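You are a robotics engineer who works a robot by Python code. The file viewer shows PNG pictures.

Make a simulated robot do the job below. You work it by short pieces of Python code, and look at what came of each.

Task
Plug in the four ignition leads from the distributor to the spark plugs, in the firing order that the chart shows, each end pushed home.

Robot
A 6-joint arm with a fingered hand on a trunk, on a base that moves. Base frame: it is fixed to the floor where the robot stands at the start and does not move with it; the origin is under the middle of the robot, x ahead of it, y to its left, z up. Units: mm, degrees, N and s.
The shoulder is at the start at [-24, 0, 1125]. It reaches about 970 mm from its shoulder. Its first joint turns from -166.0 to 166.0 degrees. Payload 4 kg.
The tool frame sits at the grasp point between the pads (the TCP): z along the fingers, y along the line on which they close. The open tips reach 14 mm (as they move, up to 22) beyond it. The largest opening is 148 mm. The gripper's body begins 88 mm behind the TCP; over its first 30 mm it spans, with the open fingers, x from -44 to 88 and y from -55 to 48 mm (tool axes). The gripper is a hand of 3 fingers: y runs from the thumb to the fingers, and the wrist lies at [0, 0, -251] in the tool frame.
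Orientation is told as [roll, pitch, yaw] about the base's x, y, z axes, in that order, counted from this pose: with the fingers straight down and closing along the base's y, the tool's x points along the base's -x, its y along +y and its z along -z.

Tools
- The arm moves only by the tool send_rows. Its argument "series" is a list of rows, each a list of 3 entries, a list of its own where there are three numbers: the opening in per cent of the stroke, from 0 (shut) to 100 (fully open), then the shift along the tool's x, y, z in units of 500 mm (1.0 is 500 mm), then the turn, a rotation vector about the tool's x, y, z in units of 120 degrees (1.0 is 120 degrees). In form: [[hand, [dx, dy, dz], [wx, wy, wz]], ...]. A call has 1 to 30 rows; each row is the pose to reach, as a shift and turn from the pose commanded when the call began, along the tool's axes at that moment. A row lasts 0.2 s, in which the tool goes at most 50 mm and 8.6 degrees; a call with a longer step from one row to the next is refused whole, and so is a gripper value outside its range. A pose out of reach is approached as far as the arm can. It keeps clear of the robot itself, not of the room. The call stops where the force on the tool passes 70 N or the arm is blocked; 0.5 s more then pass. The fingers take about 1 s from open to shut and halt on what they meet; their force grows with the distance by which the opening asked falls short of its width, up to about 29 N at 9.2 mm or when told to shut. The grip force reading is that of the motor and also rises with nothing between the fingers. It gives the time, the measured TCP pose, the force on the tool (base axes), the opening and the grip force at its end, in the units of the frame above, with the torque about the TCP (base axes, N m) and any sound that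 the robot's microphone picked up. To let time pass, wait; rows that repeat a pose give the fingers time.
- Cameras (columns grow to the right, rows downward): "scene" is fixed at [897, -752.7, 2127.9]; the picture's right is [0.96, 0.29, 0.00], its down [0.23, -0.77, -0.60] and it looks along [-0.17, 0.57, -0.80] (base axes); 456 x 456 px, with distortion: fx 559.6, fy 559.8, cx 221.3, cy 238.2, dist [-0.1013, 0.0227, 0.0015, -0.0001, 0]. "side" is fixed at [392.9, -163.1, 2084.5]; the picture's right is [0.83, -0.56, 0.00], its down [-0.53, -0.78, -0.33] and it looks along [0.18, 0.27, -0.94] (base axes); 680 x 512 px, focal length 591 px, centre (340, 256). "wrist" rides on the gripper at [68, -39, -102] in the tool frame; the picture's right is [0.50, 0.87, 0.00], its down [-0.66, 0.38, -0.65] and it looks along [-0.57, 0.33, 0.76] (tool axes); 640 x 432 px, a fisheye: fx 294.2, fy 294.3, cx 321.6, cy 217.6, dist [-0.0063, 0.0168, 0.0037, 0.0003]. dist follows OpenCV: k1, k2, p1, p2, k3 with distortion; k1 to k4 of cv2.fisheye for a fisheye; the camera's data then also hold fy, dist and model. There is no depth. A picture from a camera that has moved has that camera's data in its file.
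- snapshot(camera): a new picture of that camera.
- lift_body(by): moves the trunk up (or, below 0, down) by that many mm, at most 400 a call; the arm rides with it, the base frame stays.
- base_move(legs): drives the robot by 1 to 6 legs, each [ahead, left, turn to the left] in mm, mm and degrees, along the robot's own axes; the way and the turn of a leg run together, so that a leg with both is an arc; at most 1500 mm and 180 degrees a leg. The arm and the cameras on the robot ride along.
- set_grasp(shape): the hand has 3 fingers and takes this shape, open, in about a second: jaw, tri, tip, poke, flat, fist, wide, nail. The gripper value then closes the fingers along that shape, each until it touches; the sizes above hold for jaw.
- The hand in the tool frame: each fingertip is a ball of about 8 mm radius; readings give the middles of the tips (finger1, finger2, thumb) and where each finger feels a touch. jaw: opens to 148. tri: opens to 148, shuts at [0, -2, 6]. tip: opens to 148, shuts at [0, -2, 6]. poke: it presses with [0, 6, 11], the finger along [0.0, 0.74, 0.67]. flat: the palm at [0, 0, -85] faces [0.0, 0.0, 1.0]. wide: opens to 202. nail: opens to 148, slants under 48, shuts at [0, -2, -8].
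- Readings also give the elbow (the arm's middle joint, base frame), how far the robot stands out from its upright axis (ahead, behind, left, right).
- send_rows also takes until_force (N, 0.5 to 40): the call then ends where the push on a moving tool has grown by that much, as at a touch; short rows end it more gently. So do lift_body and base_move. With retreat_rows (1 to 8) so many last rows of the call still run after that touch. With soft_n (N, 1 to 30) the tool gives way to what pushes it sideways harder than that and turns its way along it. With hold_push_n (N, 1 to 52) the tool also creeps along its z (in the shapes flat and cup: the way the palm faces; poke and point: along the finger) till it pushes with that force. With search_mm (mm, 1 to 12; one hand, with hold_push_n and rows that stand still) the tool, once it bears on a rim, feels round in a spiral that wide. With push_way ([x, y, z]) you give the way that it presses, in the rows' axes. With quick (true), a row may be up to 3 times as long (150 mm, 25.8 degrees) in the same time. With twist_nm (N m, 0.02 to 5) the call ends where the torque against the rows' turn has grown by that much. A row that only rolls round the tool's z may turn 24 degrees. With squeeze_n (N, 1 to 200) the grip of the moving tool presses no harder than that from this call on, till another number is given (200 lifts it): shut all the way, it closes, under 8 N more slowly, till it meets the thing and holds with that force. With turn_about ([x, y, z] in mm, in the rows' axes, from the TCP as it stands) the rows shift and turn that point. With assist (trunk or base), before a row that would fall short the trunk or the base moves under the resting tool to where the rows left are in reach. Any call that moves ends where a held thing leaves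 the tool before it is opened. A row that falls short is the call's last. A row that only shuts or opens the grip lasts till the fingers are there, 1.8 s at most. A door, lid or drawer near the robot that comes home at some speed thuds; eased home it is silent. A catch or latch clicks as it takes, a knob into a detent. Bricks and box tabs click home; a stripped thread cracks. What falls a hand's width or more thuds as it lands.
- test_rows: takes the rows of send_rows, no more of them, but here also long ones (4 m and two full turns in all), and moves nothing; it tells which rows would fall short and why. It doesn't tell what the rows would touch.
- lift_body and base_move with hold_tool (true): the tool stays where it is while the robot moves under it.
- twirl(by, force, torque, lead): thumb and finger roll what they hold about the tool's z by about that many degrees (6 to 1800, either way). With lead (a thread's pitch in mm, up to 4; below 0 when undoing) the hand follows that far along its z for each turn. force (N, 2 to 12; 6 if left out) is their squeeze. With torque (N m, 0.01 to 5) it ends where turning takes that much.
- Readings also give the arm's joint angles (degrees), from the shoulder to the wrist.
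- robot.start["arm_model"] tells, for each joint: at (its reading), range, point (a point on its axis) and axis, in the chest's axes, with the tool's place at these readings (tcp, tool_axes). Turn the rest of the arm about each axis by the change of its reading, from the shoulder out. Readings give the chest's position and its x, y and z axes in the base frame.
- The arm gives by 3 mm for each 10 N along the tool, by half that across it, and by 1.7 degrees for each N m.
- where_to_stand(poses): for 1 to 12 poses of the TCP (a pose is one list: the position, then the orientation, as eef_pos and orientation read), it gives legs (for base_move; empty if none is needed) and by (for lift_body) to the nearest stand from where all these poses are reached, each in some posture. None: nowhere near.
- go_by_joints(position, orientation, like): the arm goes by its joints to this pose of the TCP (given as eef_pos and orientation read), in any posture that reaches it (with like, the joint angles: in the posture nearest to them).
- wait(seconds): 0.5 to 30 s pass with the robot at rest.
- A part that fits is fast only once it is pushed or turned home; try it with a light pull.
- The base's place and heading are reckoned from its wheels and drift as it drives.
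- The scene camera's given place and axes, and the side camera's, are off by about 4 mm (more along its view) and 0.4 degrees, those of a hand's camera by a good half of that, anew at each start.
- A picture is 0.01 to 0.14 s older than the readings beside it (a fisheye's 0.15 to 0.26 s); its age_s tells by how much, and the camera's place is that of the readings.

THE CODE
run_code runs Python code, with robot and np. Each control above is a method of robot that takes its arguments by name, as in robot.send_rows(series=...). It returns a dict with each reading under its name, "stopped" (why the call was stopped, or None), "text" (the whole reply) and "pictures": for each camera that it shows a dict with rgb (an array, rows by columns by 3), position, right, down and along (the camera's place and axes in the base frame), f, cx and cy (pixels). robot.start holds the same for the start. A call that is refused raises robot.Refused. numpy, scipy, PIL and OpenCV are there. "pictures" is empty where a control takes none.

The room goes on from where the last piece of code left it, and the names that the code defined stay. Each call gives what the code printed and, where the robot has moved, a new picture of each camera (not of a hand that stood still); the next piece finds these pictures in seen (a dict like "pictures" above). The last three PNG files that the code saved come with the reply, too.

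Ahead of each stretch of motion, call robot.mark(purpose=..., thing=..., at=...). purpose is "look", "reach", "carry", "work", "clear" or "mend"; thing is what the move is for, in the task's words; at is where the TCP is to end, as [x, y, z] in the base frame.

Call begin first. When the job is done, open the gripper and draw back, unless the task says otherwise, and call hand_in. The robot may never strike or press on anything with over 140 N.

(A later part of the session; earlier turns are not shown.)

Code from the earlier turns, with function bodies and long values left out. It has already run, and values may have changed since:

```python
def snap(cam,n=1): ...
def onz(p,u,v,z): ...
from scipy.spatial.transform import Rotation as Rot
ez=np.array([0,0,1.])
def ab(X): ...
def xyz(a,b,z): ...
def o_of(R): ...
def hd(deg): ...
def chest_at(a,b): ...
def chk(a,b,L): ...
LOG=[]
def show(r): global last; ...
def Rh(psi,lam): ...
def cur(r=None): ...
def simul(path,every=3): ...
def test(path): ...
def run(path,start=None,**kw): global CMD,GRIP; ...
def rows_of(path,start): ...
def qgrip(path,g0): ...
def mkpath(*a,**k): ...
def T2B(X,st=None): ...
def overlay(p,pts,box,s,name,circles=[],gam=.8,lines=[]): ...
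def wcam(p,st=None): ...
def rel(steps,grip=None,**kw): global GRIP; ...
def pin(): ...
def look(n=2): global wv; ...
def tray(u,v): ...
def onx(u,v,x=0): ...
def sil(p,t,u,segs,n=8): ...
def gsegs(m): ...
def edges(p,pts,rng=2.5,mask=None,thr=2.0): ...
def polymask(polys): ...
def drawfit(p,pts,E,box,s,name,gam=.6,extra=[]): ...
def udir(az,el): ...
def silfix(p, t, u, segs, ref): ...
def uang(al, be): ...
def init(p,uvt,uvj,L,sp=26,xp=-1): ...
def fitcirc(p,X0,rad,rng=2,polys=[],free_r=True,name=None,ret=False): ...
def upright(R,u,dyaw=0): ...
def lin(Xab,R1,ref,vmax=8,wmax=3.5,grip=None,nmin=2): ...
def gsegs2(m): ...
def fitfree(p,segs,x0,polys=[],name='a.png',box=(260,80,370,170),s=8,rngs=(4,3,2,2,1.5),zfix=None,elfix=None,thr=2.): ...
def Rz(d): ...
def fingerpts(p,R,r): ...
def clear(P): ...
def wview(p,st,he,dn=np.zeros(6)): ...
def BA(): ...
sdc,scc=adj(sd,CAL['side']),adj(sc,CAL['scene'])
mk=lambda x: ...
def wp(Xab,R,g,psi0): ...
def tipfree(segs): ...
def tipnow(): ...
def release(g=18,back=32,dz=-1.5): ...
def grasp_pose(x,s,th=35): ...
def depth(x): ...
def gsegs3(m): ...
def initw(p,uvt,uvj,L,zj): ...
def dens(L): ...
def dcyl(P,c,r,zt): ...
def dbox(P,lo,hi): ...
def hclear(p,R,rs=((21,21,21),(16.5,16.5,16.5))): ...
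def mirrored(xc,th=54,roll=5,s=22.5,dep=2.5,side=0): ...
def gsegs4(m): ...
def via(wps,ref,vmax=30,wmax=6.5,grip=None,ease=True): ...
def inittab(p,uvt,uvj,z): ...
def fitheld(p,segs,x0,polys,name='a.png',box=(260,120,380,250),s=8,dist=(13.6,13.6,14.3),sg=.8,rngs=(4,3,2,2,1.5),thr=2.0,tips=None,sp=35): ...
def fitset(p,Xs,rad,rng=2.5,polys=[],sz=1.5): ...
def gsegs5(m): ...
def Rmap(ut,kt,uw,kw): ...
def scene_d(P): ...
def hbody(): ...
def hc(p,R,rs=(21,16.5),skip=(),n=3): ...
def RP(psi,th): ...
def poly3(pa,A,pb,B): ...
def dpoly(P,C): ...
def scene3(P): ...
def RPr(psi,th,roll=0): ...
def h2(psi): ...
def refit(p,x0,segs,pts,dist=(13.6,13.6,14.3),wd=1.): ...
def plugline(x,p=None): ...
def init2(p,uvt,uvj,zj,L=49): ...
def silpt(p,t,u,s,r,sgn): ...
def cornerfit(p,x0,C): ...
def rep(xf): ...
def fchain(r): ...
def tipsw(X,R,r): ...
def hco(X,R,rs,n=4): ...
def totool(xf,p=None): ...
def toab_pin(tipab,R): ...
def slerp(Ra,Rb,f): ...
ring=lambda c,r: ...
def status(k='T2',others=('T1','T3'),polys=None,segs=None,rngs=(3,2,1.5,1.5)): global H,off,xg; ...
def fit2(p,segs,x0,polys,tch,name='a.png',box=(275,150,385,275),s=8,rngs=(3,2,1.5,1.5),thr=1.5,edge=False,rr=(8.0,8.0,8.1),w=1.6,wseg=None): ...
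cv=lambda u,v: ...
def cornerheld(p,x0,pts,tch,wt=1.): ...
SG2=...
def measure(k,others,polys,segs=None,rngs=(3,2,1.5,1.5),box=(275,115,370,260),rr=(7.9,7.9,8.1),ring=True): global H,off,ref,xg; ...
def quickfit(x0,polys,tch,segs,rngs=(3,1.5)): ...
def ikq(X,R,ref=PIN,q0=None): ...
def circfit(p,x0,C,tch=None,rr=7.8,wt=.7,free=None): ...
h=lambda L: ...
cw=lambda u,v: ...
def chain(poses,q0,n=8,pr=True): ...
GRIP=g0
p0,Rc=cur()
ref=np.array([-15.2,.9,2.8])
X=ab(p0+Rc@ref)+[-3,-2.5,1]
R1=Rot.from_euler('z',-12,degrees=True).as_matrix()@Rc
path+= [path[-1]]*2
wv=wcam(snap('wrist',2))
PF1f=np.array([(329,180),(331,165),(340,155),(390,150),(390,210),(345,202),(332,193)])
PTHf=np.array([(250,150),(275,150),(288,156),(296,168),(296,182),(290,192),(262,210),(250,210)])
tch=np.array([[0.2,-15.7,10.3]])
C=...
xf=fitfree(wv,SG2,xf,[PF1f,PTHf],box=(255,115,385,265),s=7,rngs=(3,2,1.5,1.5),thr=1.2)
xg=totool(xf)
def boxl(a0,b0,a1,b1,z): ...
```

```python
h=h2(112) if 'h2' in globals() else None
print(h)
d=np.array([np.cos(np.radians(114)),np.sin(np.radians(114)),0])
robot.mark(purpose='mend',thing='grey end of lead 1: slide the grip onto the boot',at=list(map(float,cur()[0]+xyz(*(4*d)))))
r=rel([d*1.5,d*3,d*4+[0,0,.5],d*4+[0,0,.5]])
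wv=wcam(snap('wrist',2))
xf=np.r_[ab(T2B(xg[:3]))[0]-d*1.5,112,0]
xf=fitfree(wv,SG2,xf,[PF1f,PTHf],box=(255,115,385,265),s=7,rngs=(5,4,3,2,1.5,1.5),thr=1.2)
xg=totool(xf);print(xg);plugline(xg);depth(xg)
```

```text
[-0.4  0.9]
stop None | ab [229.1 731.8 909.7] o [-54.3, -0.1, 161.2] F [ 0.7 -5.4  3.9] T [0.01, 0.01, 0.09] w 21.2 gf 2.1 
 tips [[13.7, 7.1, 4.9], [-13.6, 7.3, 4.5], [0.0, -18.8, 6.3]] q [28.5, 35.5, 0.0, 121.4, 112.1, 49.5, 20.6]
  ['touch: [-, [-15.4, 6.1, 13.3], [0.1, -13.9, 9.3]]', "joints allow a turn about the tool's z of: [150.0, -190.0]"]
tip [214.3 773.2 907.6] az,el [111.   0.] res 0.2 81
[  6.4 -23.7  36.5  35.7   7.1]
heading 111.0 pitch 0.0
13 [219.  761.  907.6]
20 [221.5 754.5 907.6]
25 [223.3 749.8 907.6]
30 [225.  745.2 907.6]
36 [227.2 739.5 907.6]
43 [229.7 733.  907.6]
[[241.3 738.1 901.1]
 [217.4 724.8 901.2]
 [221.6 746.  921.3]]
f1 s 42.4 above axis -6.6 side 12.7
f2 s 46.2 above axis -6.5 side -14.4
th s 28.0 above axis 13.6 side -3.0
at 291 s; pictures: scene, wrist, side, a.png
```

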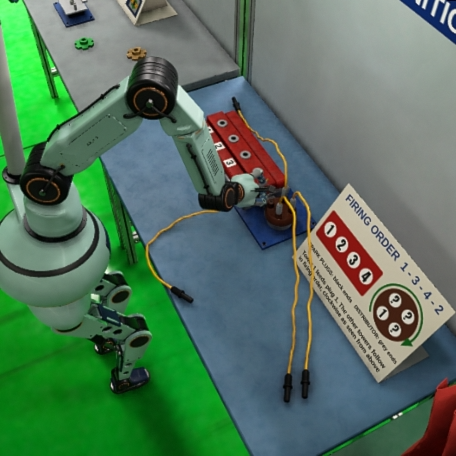

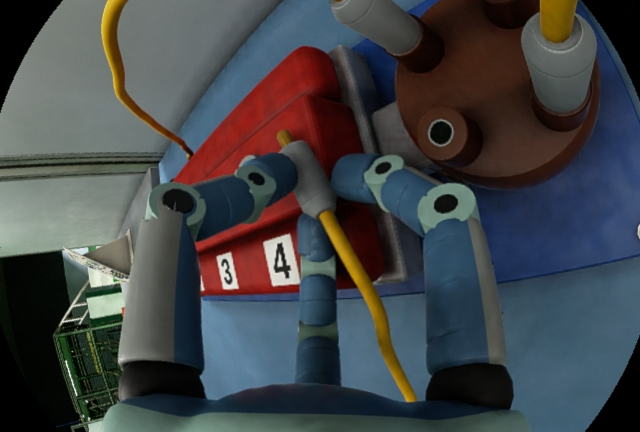

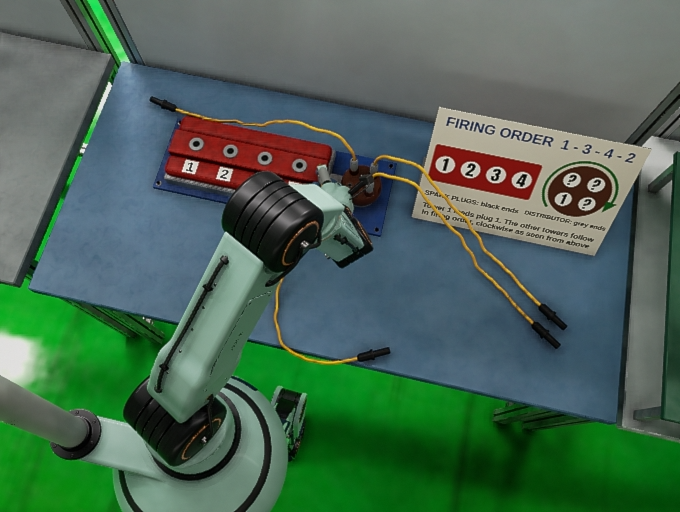

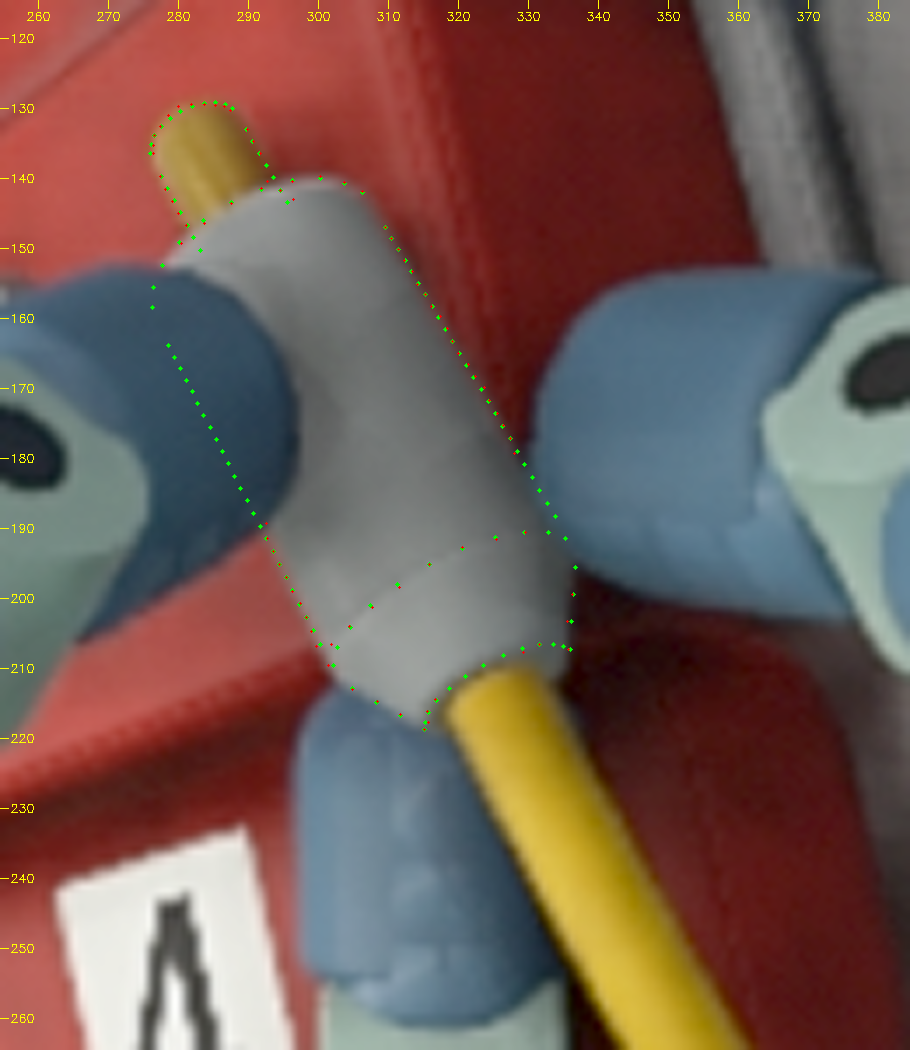

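```python
d=np.array([np.cos(np.radians(108)),np.sin(np.radians(108)),0])
robot.mark(purpose='mend',thing='grey end of lead 1: draw it back on the ridge',at=list(map(float,cur()[0]+xyz(*(-9*d)))))
up=np.array([0,0,1.])
r=rel([-2*d+up*1.,-2.7*d+up*1.8,-2.7*d+up*1.8,-6*d+up*1.8,-9.5*d+up*1.8,-12*d+up*1.8,-12*d+up*1.8],squeeze_n=3)
wv=wcam(snap('wrist',2))
xf=np.r_[ab(T2B(xg[:3]))[0],111,0]
xf=fitfree(wv,SG2,xf,[PF1f,PTHf],box=(255,115,385,265),s=7,rngs=(5,4,3,2,1.5,1.5),thr=1.2)
xg=totool(xf);print(xg);plugline(xg);depth(xg)
```

```text
stop None | ab [230.9 722.6 911.5] o [-54.3, 0.3, 161.0] F [-0.   0.6  1.7] T [0.05, -0.01, -0.01] w 18.7 gf 2.8 
 tips [[12.6, 6.5, 5.7], [-13.2, 8.7, 4.8], [0.4, -17.9, 6.3]] q [29.3, 35.0, 0.0, 123.0, 112.4, 50.2, 19.2]
  ['touch: [[5.9, 2.6, 5.0], -, [1.2, -12.8, 10.5]]', "joints allow a turn about the tool's z of: [150.0, -190.0]"]
tip [217.1 766.9 905.7] az,el [100.7   0.7] res 0.42 58
[  8.4 -21.8  40.5  36.4  17.2]
heading 100.7 pitch 0.7
13 [219.5 754.1 905.5]
20 [220.8 747.2 905.4]
25 [221.8 742.3 905.3]
30 [222.7 737.4 905.3]
36 [223.8 731.5 905.2]
43 [225.1 724.6 905.1]
[[241.7 729.2 903. ]
 [219.9 715.4 901.6]
 [224.  736.5 922.4]]
f1 s 41.6 above axis -2.2 side 17.2
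f2 s 51.1 above axis -3.4 side -6.9
th s 30.9 above axis 17.1 side 1.1
at 293 s; pictures: scene, wrist, side, a.png
```

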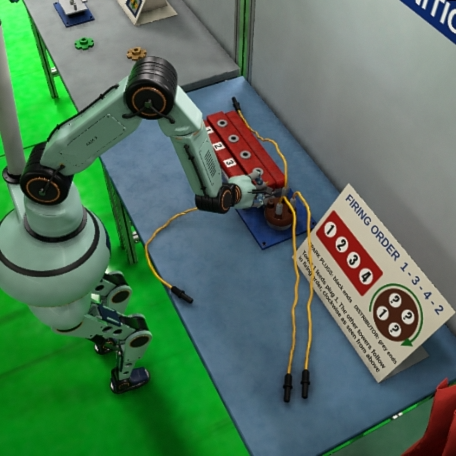

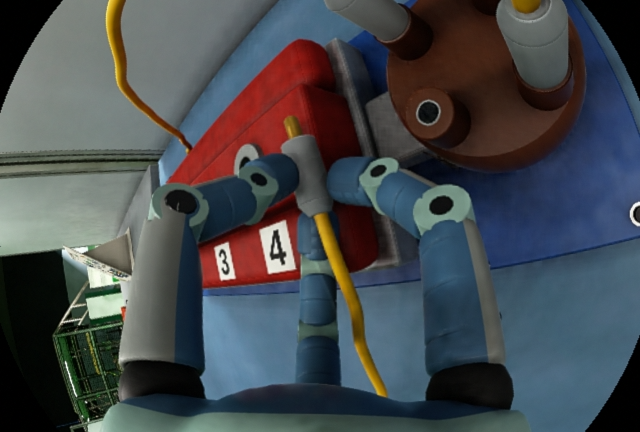

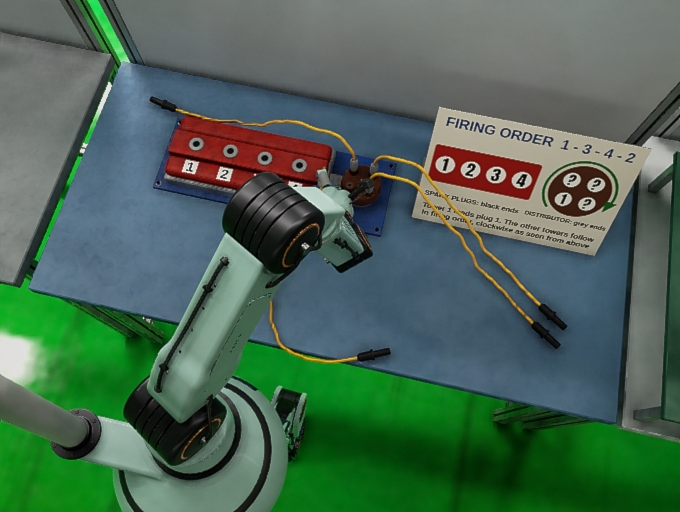

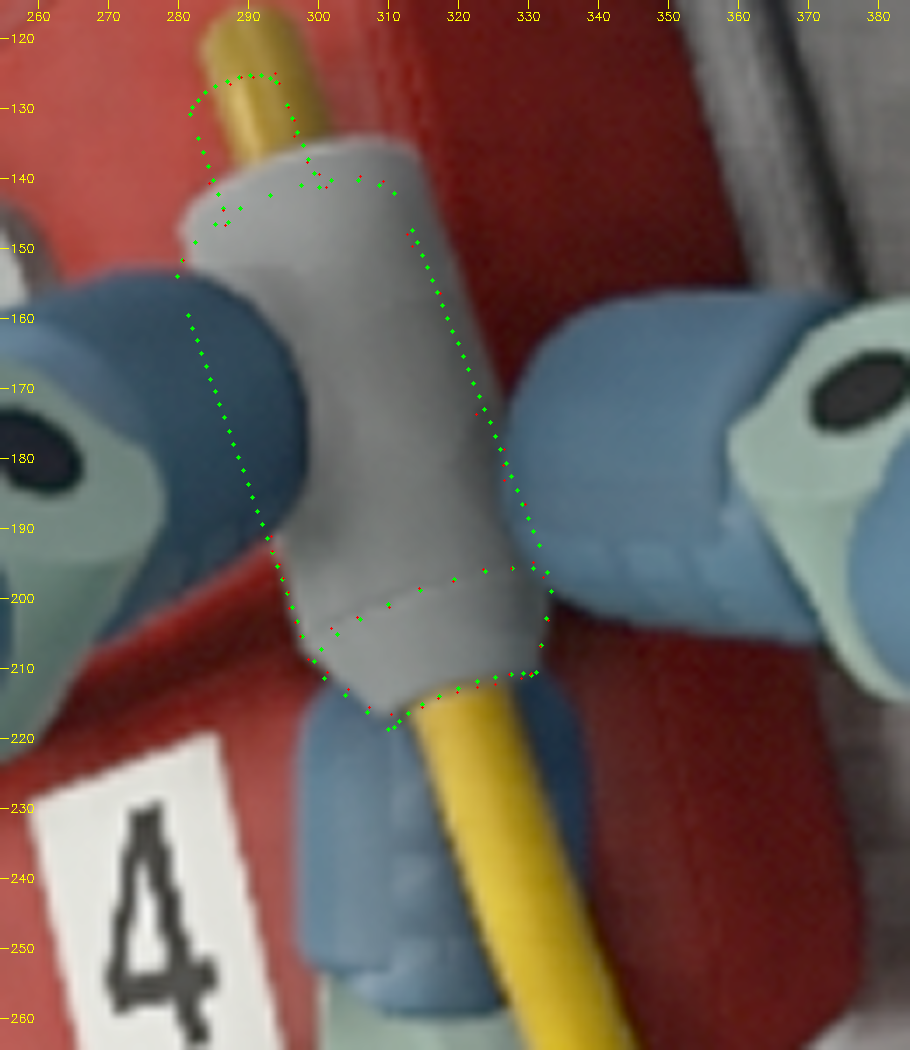

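```python
PF1f=np.array([(325,180),(327,168),(336,157),(390,153),(390,210),(345,205),(329,196)])
PTHf=np.array([(250,150),(277,151),(290,156),(299,168),(299,183),(293,193),(262,210),(250,210)])
C=[(0,3.5,1,(297,116)),(0,3.5,-1,(283,121)),(13,8.5,1,(314,137)),(13,8.5,-1,(280.5,147)),(43.1,8.5,1,(333,196)),(43.1,8.5,-1,(298,207)),(49,5,1,(331,210)),(49,5,-1,(309,217))]
xg=cornerheld(wv,xg,C,np.array([[5.9,2.6,5.0],[1.2,-12.8,10.5]]),wt=.3)
u=ab(cur()[1]@uang(*xg[3:5]))
xf=np.r_[ab(T2B(xg[:3]))[0],np.degrees(np.arctan2(u[1],u[0])),np.degrees(np.arcsin(u[2]))]
xf=fitfree(wv,SG2,xf,[PF1f,PTHf],box=(255,100,385,250),s=7,rngs=(3,2,1.5,1.5),thr=1.2)
xg=totool(xf);print(xg);plugline(xg);depth(xg)
```

```text
init [ 16.3 -24.2  35.4  41.   25.7] 0.9
tip [226.  767.4 911.2] az,el [93.8  3.4] res 0.2 83
[ 16.6 -24.2  34.3  39.3  24.1]
heading 93.8 pitch 3.4
13 [226.8 754.5 910.5]
20 [227.3 747.5 910. ]
25 [227.6 742.5 909.7]
30 [227.9 737.5 909.4]
36 [228.3 731.6 909.1]
43 [228.8 724.6 908.6]
[[241.7 729.2 903. ]
 [219.9 715.4 901.6]
 [224.  736.5 922.4]]
f1 s 39.5 above axis -5.6 side 13.4
f2 s 52.0 above axis -6.8 side -9.3
th s 30.0 above axis 12.9 side -4.3
at 293 s; pictures: a.png
```

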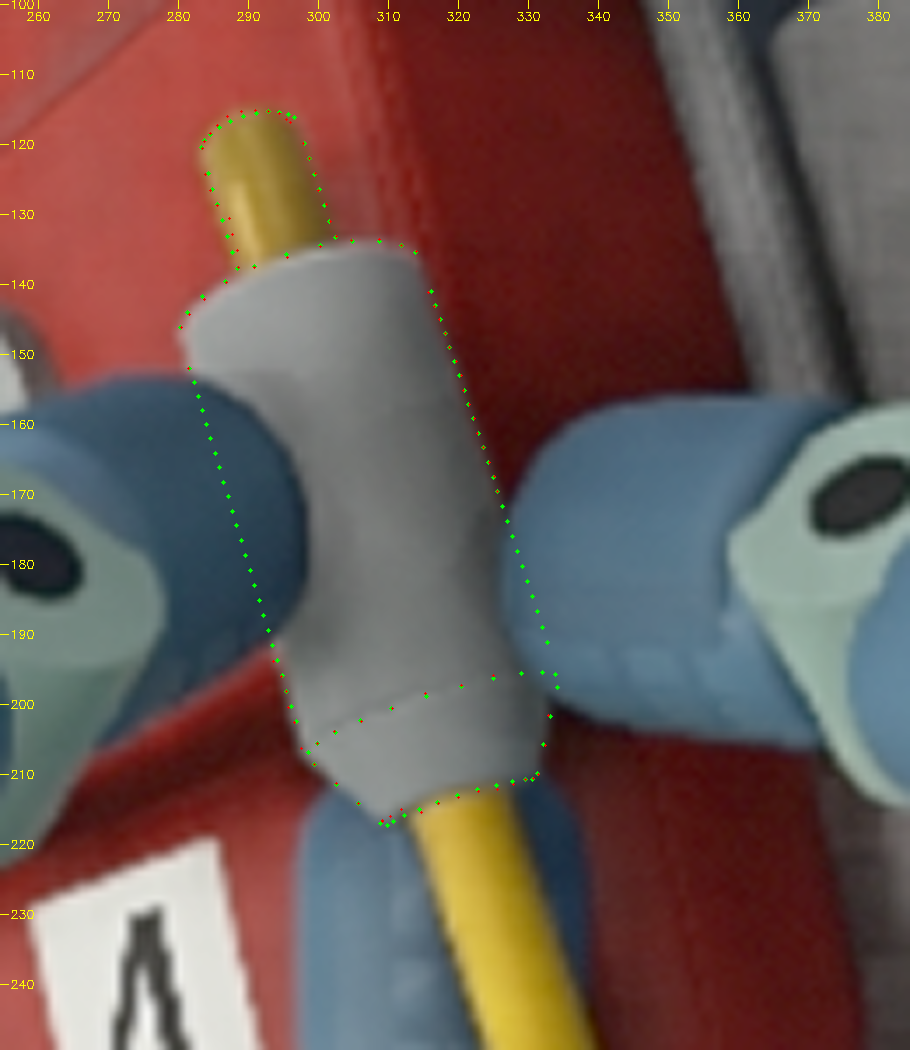

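```python
def refit_free(dx=(0,0,0),rngs=(5,4,3,2,1.5,1.5),box=(255,100,385,250),segs=None):
    global xg,xf,wv
    wv=wcam(snap('wrist',2));u=ab(cur()[1]@uang(*xg[3:5]))
    xf=np.r_[ab(T2B(xg[:3]))[0]+np.array(dx),np.degrees(np.arctan2(u[1],u[0])),np.degrees(np.arcsin(u[2]))]
    xf=fitfree(wv,segs or SG2,xf,[PF1f,PTHf],box=box,s=7,rngs=rngs,thr=1.2)
    xg=totool(xf);print(xg);plugline(xg);depth(xg)
d=np.r_[h2(96),0];up=np.array([0,0,1.])
robot.mark(purpose='mend',thing='grey end of lead 1: slide the grip onto the boot',at=list(map(float,cur()[0]+xyz(*(4*d-2.5*up)))))
r=rel([-up*.8,-up*1.8,-up*2.5,-up*2.5+1.5*d,-up*2.5+3*d,-up*2.5+4*d,-up*2.5+4*d],squeeze_n=1)
refit_free(dx=(0,-1.5,1.5))
```

```text
stop None | ab [230.4 725.  909.3] o [-54.3, 0.2, 161.1] F [-1.1 -2.3  7.7] T [0.09, -0.03, 0.0] w 19.0 gf 0.7 
 tips [[14.0, 7.2, 5.7], [-12.9, 7.0, 4.8], [0.4, -18.9, 6.2]] q [29.2, 35.4, 0.0, 122.5, 112.3, 50.2, 19.4]
  ['touch: [-, [-13.1, 9.9, 9.9], [1.7, -13.8, 9.4]]', "joints allow a turn about the tool's z of: [150.0, -190.0]"]
tip [227.3 769.2 907.9] az,el [90.9 -0.4] res 0.24 85
[ 17.9 -22.5  33.8  35.2  27.1]
heading 90.9 pitch -0.4
13 [227.5 756.2 908. ]
20 [227.6 749.2 908. ]
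25 [227.6 744.2 908.1]
30 [227.7 739.2 908.1]
36 [227.8 733.2 908.1]
43 [227.9 726.2 908.2]
[[242.6 731.9 900.2]
 [219.2 718.8 900.8]
 [223.2 739.3 921. ]]
f1 s 37.4 above axis -8.1 side 14.7
f2 s 50.2 above axis -7.4 side -8.9
th s 29.9 above axis 13.0 side -4.4
at 296 s; pictures: scene, wrist, side, a.png
```

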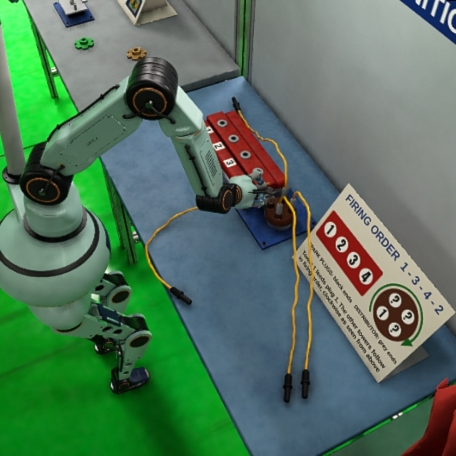

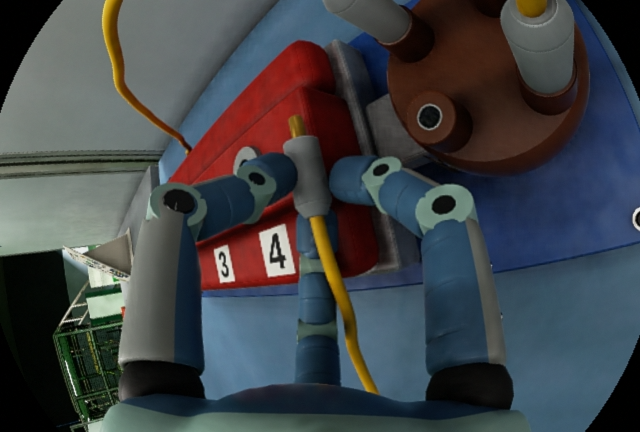

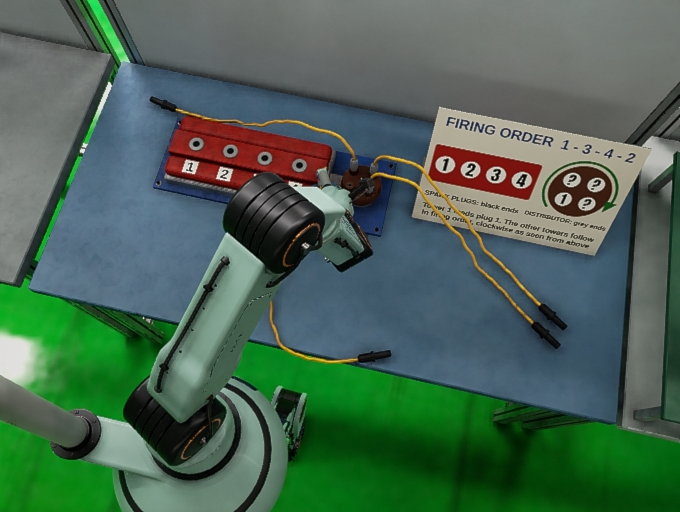

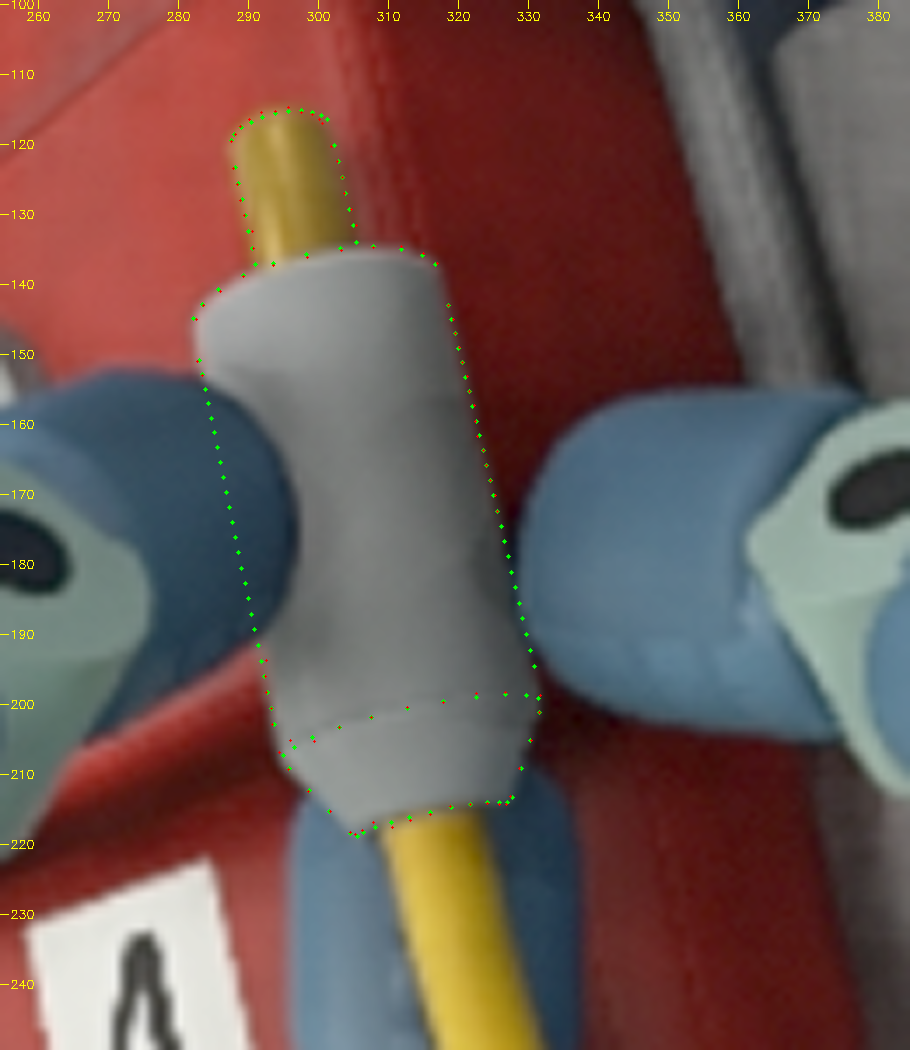

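```python
S=snap('side',3);sd_=dict(sdc);sd_['rgb']=S['rgb']
overlay(sd_,[],(240,270,420,390),6,'a.png',gam=.7)
for uv in [(360,359),(389,353),(330,363),(300,360),(279,345),(272,320),(272,295)]:print(uv,ab(onz(sd_,*uv,826)).round())
for a in (120,150,200):
    for ps in (100,105,110,115,136):
        print(a,ps,ikq((a,655,832),RP(ps,42)))
for l in LOG[-22:]:print(ab(l['eef_pos']).round(),l['orientation'],l['gripper_width'])
print(last['shape'])
```

```text
(360, 359) [396. 383. 826.]
(389, 353) [453. 409. 826.]
(330, 363) [336. 360. 826.]
(300, 360) [272. 352. 826.]
(279, 345) [220. 372. 826.]
(272, 320) [191. 422. 826.]
(272, 295) [177. 476. 826.]
120 100 (array([  6.,  38.,   0., 141., 164.,  55.,  -1.]), np.float64(4.1))
120 105 (array([  8.,  39.,   0., 141., 159.,  55.,  -2.]), np.float64(0.0))
120 110 (array([ 11.,  39.,   0., 140., 151.,  54.,  -2.]), np.float64(0.0))
120 115 (array([ 13.,  39.,   0., 138., 144.,  52.,  -1.]), np.float64(0.0))
120 136 (array([ 20.,  40.,   0., 129., 111.,  49.,   6.]), np.float64(0.0))
150 100 (array([ 11.,  39.,   0., 141., 161.,  55.,  -1.]), np.float64(0.0))
150 105 (array([ 14.,  39.,   0., 140., 153.,  54.,  -1.]), np.float64(0.0))
150 110 (array([ 16.,  39.,   0., 139., 145.,  53.,  -1.]), np.float64(0.0))
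150 115 (array([ 18.,  39.,   0., 137., 138.,  52.,  -0.]), np.float64(0.0))
150 136 (array([ 24.,  41.,   0., 127., 105.,  49.,   8.]), np.float64(0.0))
200 100 (array([ 20.,  39.,   0., 139., 151.,  54.,  -0.]), np.float64(0.0))
200 105 (array([ 22.,  39.,   0., 137., 143.,  53.,   0.]), np.float64(0.0))
200 110 (array([ 24.,  39.,   0., 136., 136.,  51.,   1.]), np.float64(0.0))
200 115 (array([ 26.,  40.,   0., 134., 128.,  51.,   3.]), np.float64(0.0))
200 136 (array([ 31.,  42.,   0., 123.,  96.,  50.,  13.]), np.float64(0.0))
[292. 780. 937.] [10.0, 6.0, -22.6] 8.5
[291. 778. 925.] [10.0, 5.9, -22.6] 9.7
[292. 780. 927.] [9.6, 6.1, -22.7] 8.0
[292. 780. 927.] [9.8, 6.2, -22.6] 16.5
[-259.  435.  874.] [-47.8, 0.2, -136.7] 31.7
[-259.  435.  874.] [-47.8, 0.2, -136.7] 31.7
[-254.  438.  844.] [-48.0, -0.2, -135.4] 31.7
[-254.  436.  841.] [-48.0, -0.2, -135.4] 31.3
[-254.  436.  838.] [-48.0, -0.2, -135.4] 19.7
[229. 732. 932.] [-54.1, -0.1, 177.4] 18.7
[226. 734. 919.] [-54.2, 0.0, 177.3] 19.6
[226. 734. 919.] [-54.2, 0.0, 177.3] 19.5
[226. 734. 911.] [-54.3, -0.1, 177.3] 21.4
[226. 734. 911.] [-54.3, -0.1, 177.3] 20.4
[226. 734. 911.] [-54.4, 0.1, 177.3] 20.3
[230. 735. 909.] [-54.6, 0.4, 172.5] 20.9
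[230. 734. 909.] [-54.6, 0.4, 172.5] 20.9
[228. 730. 909.] [-54.3, 0.1, 161.1] 20.9
[228. 730. 909.] [-54.3, 0.1, 161.1] 20.9
[229. 732. 910.] [-54.3, -0.1, 161.2] 21.2
[231. 723. 912.] [-54.3, 0.3, 161.0] 18.7
[230. 725. 909.] [-54.3, 0.2, 161.1] 19.0
jaw
at 299 s; pictures: a.png
```

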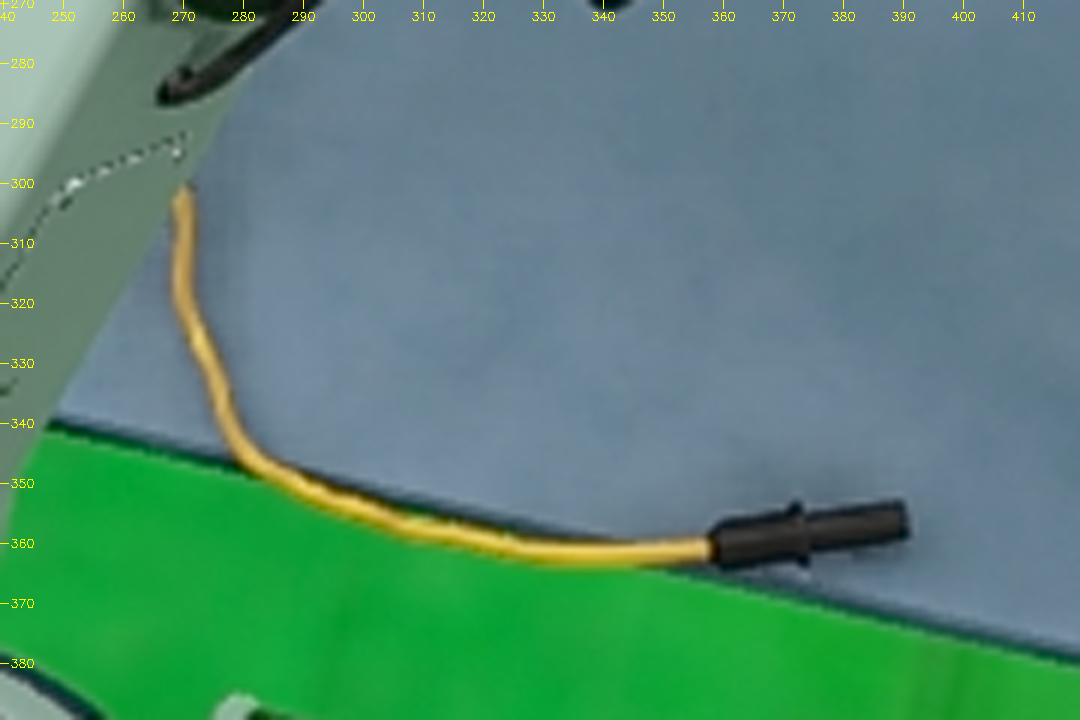

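```python
p0,Rc=cur();X0=ab(p0)
Rn=Rot.from_rotvec(np.cross(ez,hd(118))*np.radians(6)).as_matrix()@Rc
Rn=Rot.from_euler('z',3,degrees=True).as_matrix()@Rn
print(o_of(Rn))
D=[(-1.5,0,.3,0),(-3,0,1.5,0),(-3.3,-.3,4,0),(-3.6,-.5,9,.1),(-5,3,12.5,.3),(-9,13,13,.6),(-13,24,12.5,.9),(-14.5,28.5,10.5,1),(-14.5,28.5,8,1)]
path=[(GRIP,xyz(*(X0+d_[:3])),slerp(Rc,Rn,d_[3])) for d_ in np.array(D)]
simul(path)
for g,p_,R_ in path[4:]:print(hc(p_,R_,rs=(16.5,),skip=('ridge',),n=3))
robot.mark(purpose='mend',thing='grey end of lead 1: lay it on the ridge to regrip',at=list(map(float,path[-1][1])))
r=run(path,squeeze_n=5)
wv=wcam(snap('wrist',2))
overlay(wv,[],(255,100,385,250),7,'b.png')
```

```text
[-48.3   0.2 164.1]
0 [229. 725. 910.] [ 29.  35.   0. 122. 113.  50.  19.] 0.0
3 [227. 724. 918.] [ 29.  34.   0. 123. 111.  49.  21.] 0.0
6 [217. 749. 922.] [ 25.  33.   0. 117. 103.  42.  32.] 0.0
8 [216. 753. 917.] [ 25.  34.   0. 116. 102.  41.  32.] 0.0
rows 9 max joint step 4.2
[('cover', 16.9, [-16, 9, 4]), ('T1', 18.7, [35, 20, -27]), ('cap', 26.8, [26, 15, -8])]
[('T1', 16.4, [39, 23, -33]), ('cover', 17.4, [-16, 9, 4]), ('cap', 26.8, [26, 15, -8])]
[('T1', 15.7, [39, 23, -33]), ('cover', 17.0, [-16, 9, 4]), ('cap', 27.0, [26, 15, -8])]
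[('T1', 14.4, [43, 25, -38]), ('cover', 15.0, [-16, 9, 4]), ('cap', 26.0, [26, 15, -8])]
[('T1', 11.9, [43, 25, -38]), ('cover', 12.5, [-16, 9, 4]), ('cap', 24.1, [26, 15, -8])]
stop None | ab [215.  755.  916.3] o [-48.2, 0.1, 164.0] F [ 0.2 -0.1  3.4] T [0.01, 0.01, 0.01] w 17.0 gf 5.0 
 tips [[10.6, 7.1, 4.2], [-10.9, 7.3, 4.6], [0.6, -18.1, 5.6]] q [24.8, 33.7, 0.0, 115.8, 102.5, 41.3, 32.5]
  ['touch: [[8.5, 5.0, 6.1], [-9.8, 8.2, 9.7], [1.2, -13.1, 8.7]]', "joints allow a turn about the tool's z of: [140.0, -200.0]"]
at 301 s; pictures: scene, wrist, side, b.png
```

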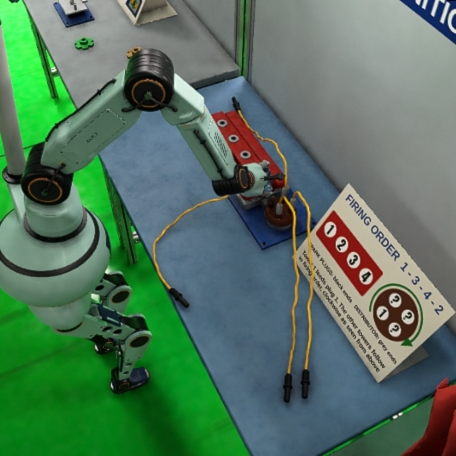

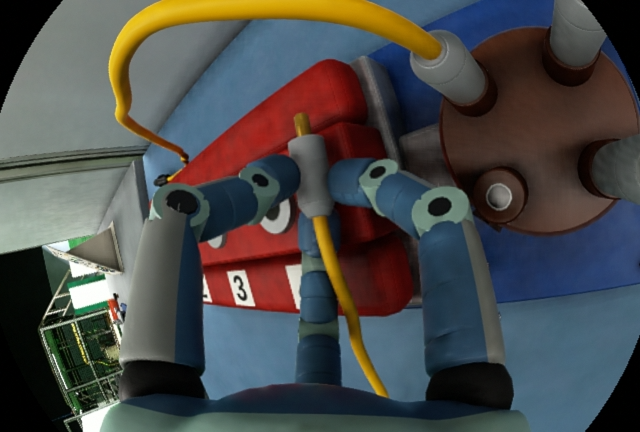

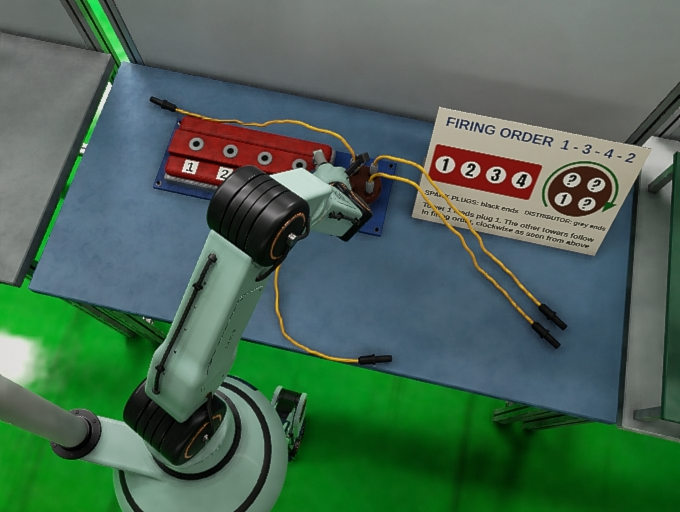

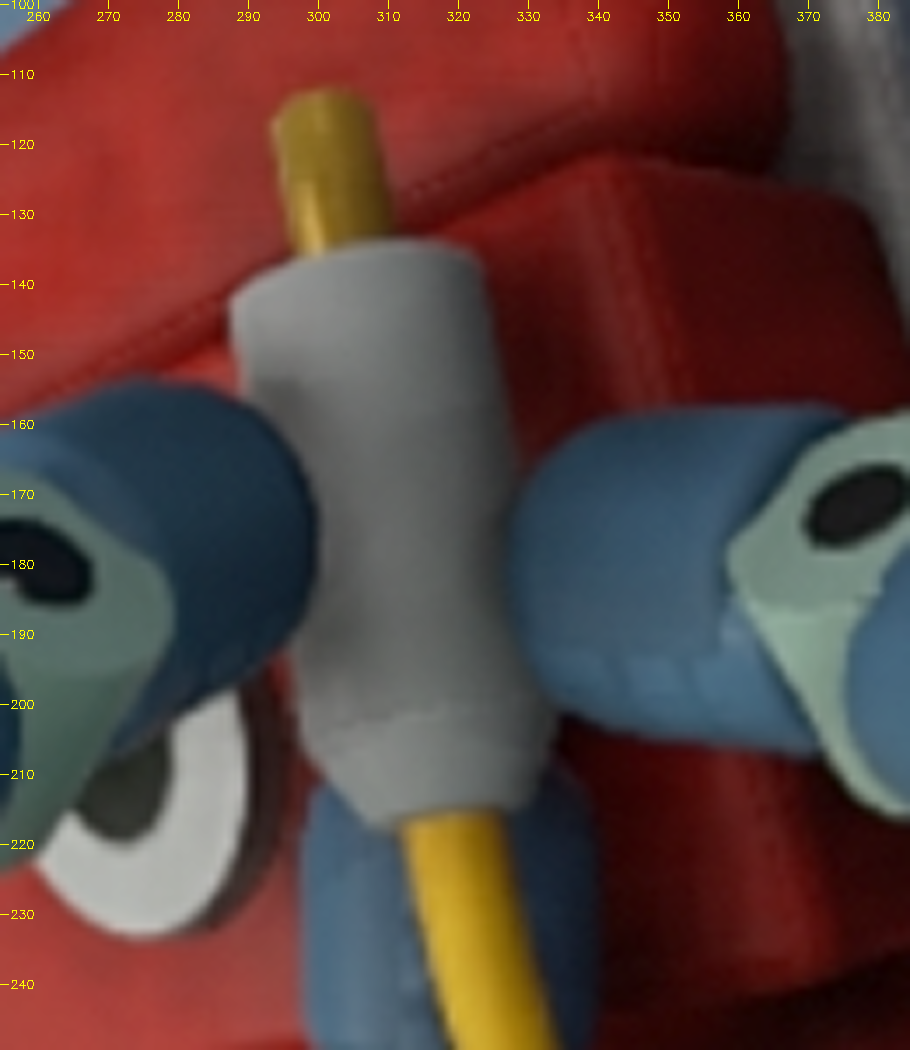

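```python
C=[(0,3.5,1,(307,114)),(0,3.5,-1,(293,117)),(13,8.5,1,(323,137)),(13,8.5,-1,(287,143)),(43.1,8.5,1,(334,202)),(43.1,8.5,-1,(298,206)),(49,5,1,(330,214)),(49,5,-1,(307,217))]
xg=cornerheld(wv,xg,C,np.array([[8.5,5.0,6.1],[1.2,-13.1,8.7]]),wt=.3)
PTHf=np.array([(250,150),(277,152),(292,158),(301,169),(301,184),(295,194),(262,210),(250,210)])
u=ab(cur()[1]@uang(*xg[3:5]))
xf=np.r_[ab(T2B(xg[:3]))[0],np.degrees(np.arctan2(u[1],u[0])),np.degrees(np.arcsin(u[2]))]
xf=fitfree(wv,SG2,xf,[PF1f,PTHf],box=(255,100,385,250),s=7,rngs=(3,2,1.5,1.5),thr=1.2)
xg=totool(xf);print(xg);plugline(xg);depth(xg)
sd_=dict(sdc);sd_['rgb']=seen['side']['rgb']
overlay(sd_,[],(240,270,420,390),6,'b.png',gam=.7)
```

```text
init [ 21.2 -20.9  33.1  37.8  33. ] 2.0
tip [213.4 798.7 909.9] az,el [90.3 -5.5] res 0.23 84
[ 21.1 -20.7  32.8  35.3  30.5]
heading 90.3 pitch -5.5
13 [213.5 785.8 911.2]
20 [213.5 778.8 911.9]
25 [213.5 773.8 912.3]
30 [213.6 768.8 912.8]
36 [213.6 762.9 913.4]
43 [213.6 755.9 914.1]
[[224.9 759.1 908.2]
 [206.4 748.2 907.8]
 [207.2 769.3 926.1]]
f1 s 39.3 above axis -6.2 side 11.0
f2 s 50.0 above axis -6.6 side -7.7
th s 30.8 above axis 13.6 side -5.6
at 301 s; pictures: a.png, b.png
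```

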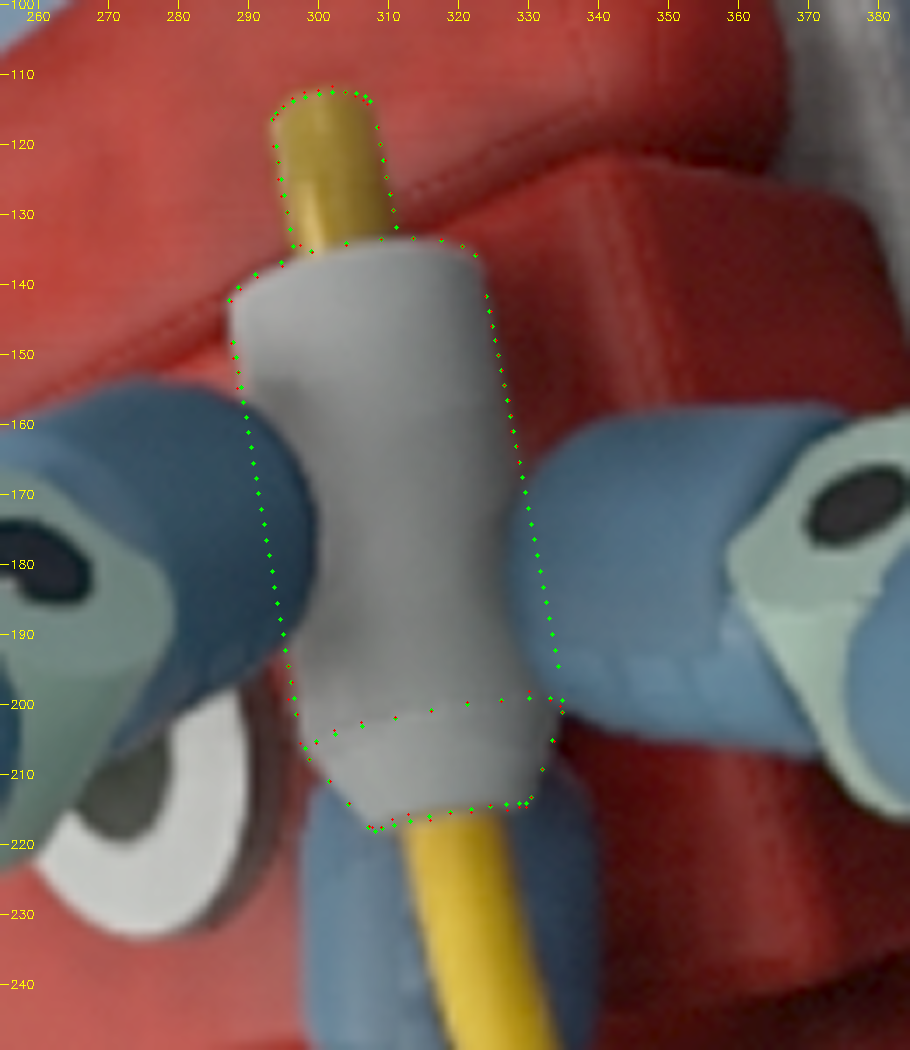

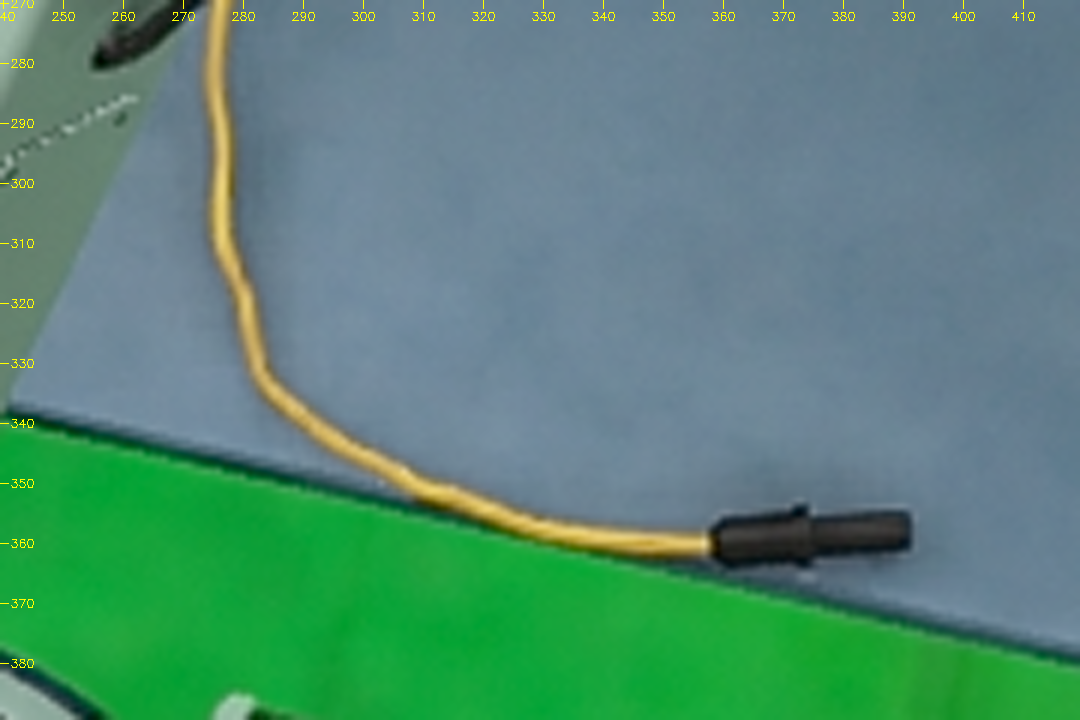

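```python
robot.mark(purpose='mend',thing='grey end of lead 1: lay it on the ridge to regrip',at=list(map(float,cur()[0]+xyz(0,0,-1))))
r=rel([[0,0,-1.5],[0,0,-2.5],[0,0,-2],[0,0,-1.],[0,0,0]],grip=[7,13.5,16,19,21.5])
wv=wcam(snap('wrist',2))
overlay(wv,[],(255,100,385,250),7,'b.png')
```

```text
stop None | ab [217.1 755.5 917.9] o [-48.2, 0.0, 163.9] F [1.4 1.5 8.5] T [0.04, 0.13, -0.02] w 33.7 gf 0.1 
 tips [[24.2, 13.8, 6.6], [-19.8, 9.1, 4.7], [-0.7, -24.2, 6.3]] q [24.9, 33.6, 0.0, 115.6, 102.2, 41.3, 32.9]
  ['touch: [-, [-23.0, 14.9, 10.3], -]', "joints allow a turn about the tool's z of: [140.0, -200.0]"]
at 303 s; pictures: scene, wrist, side, b.png
```

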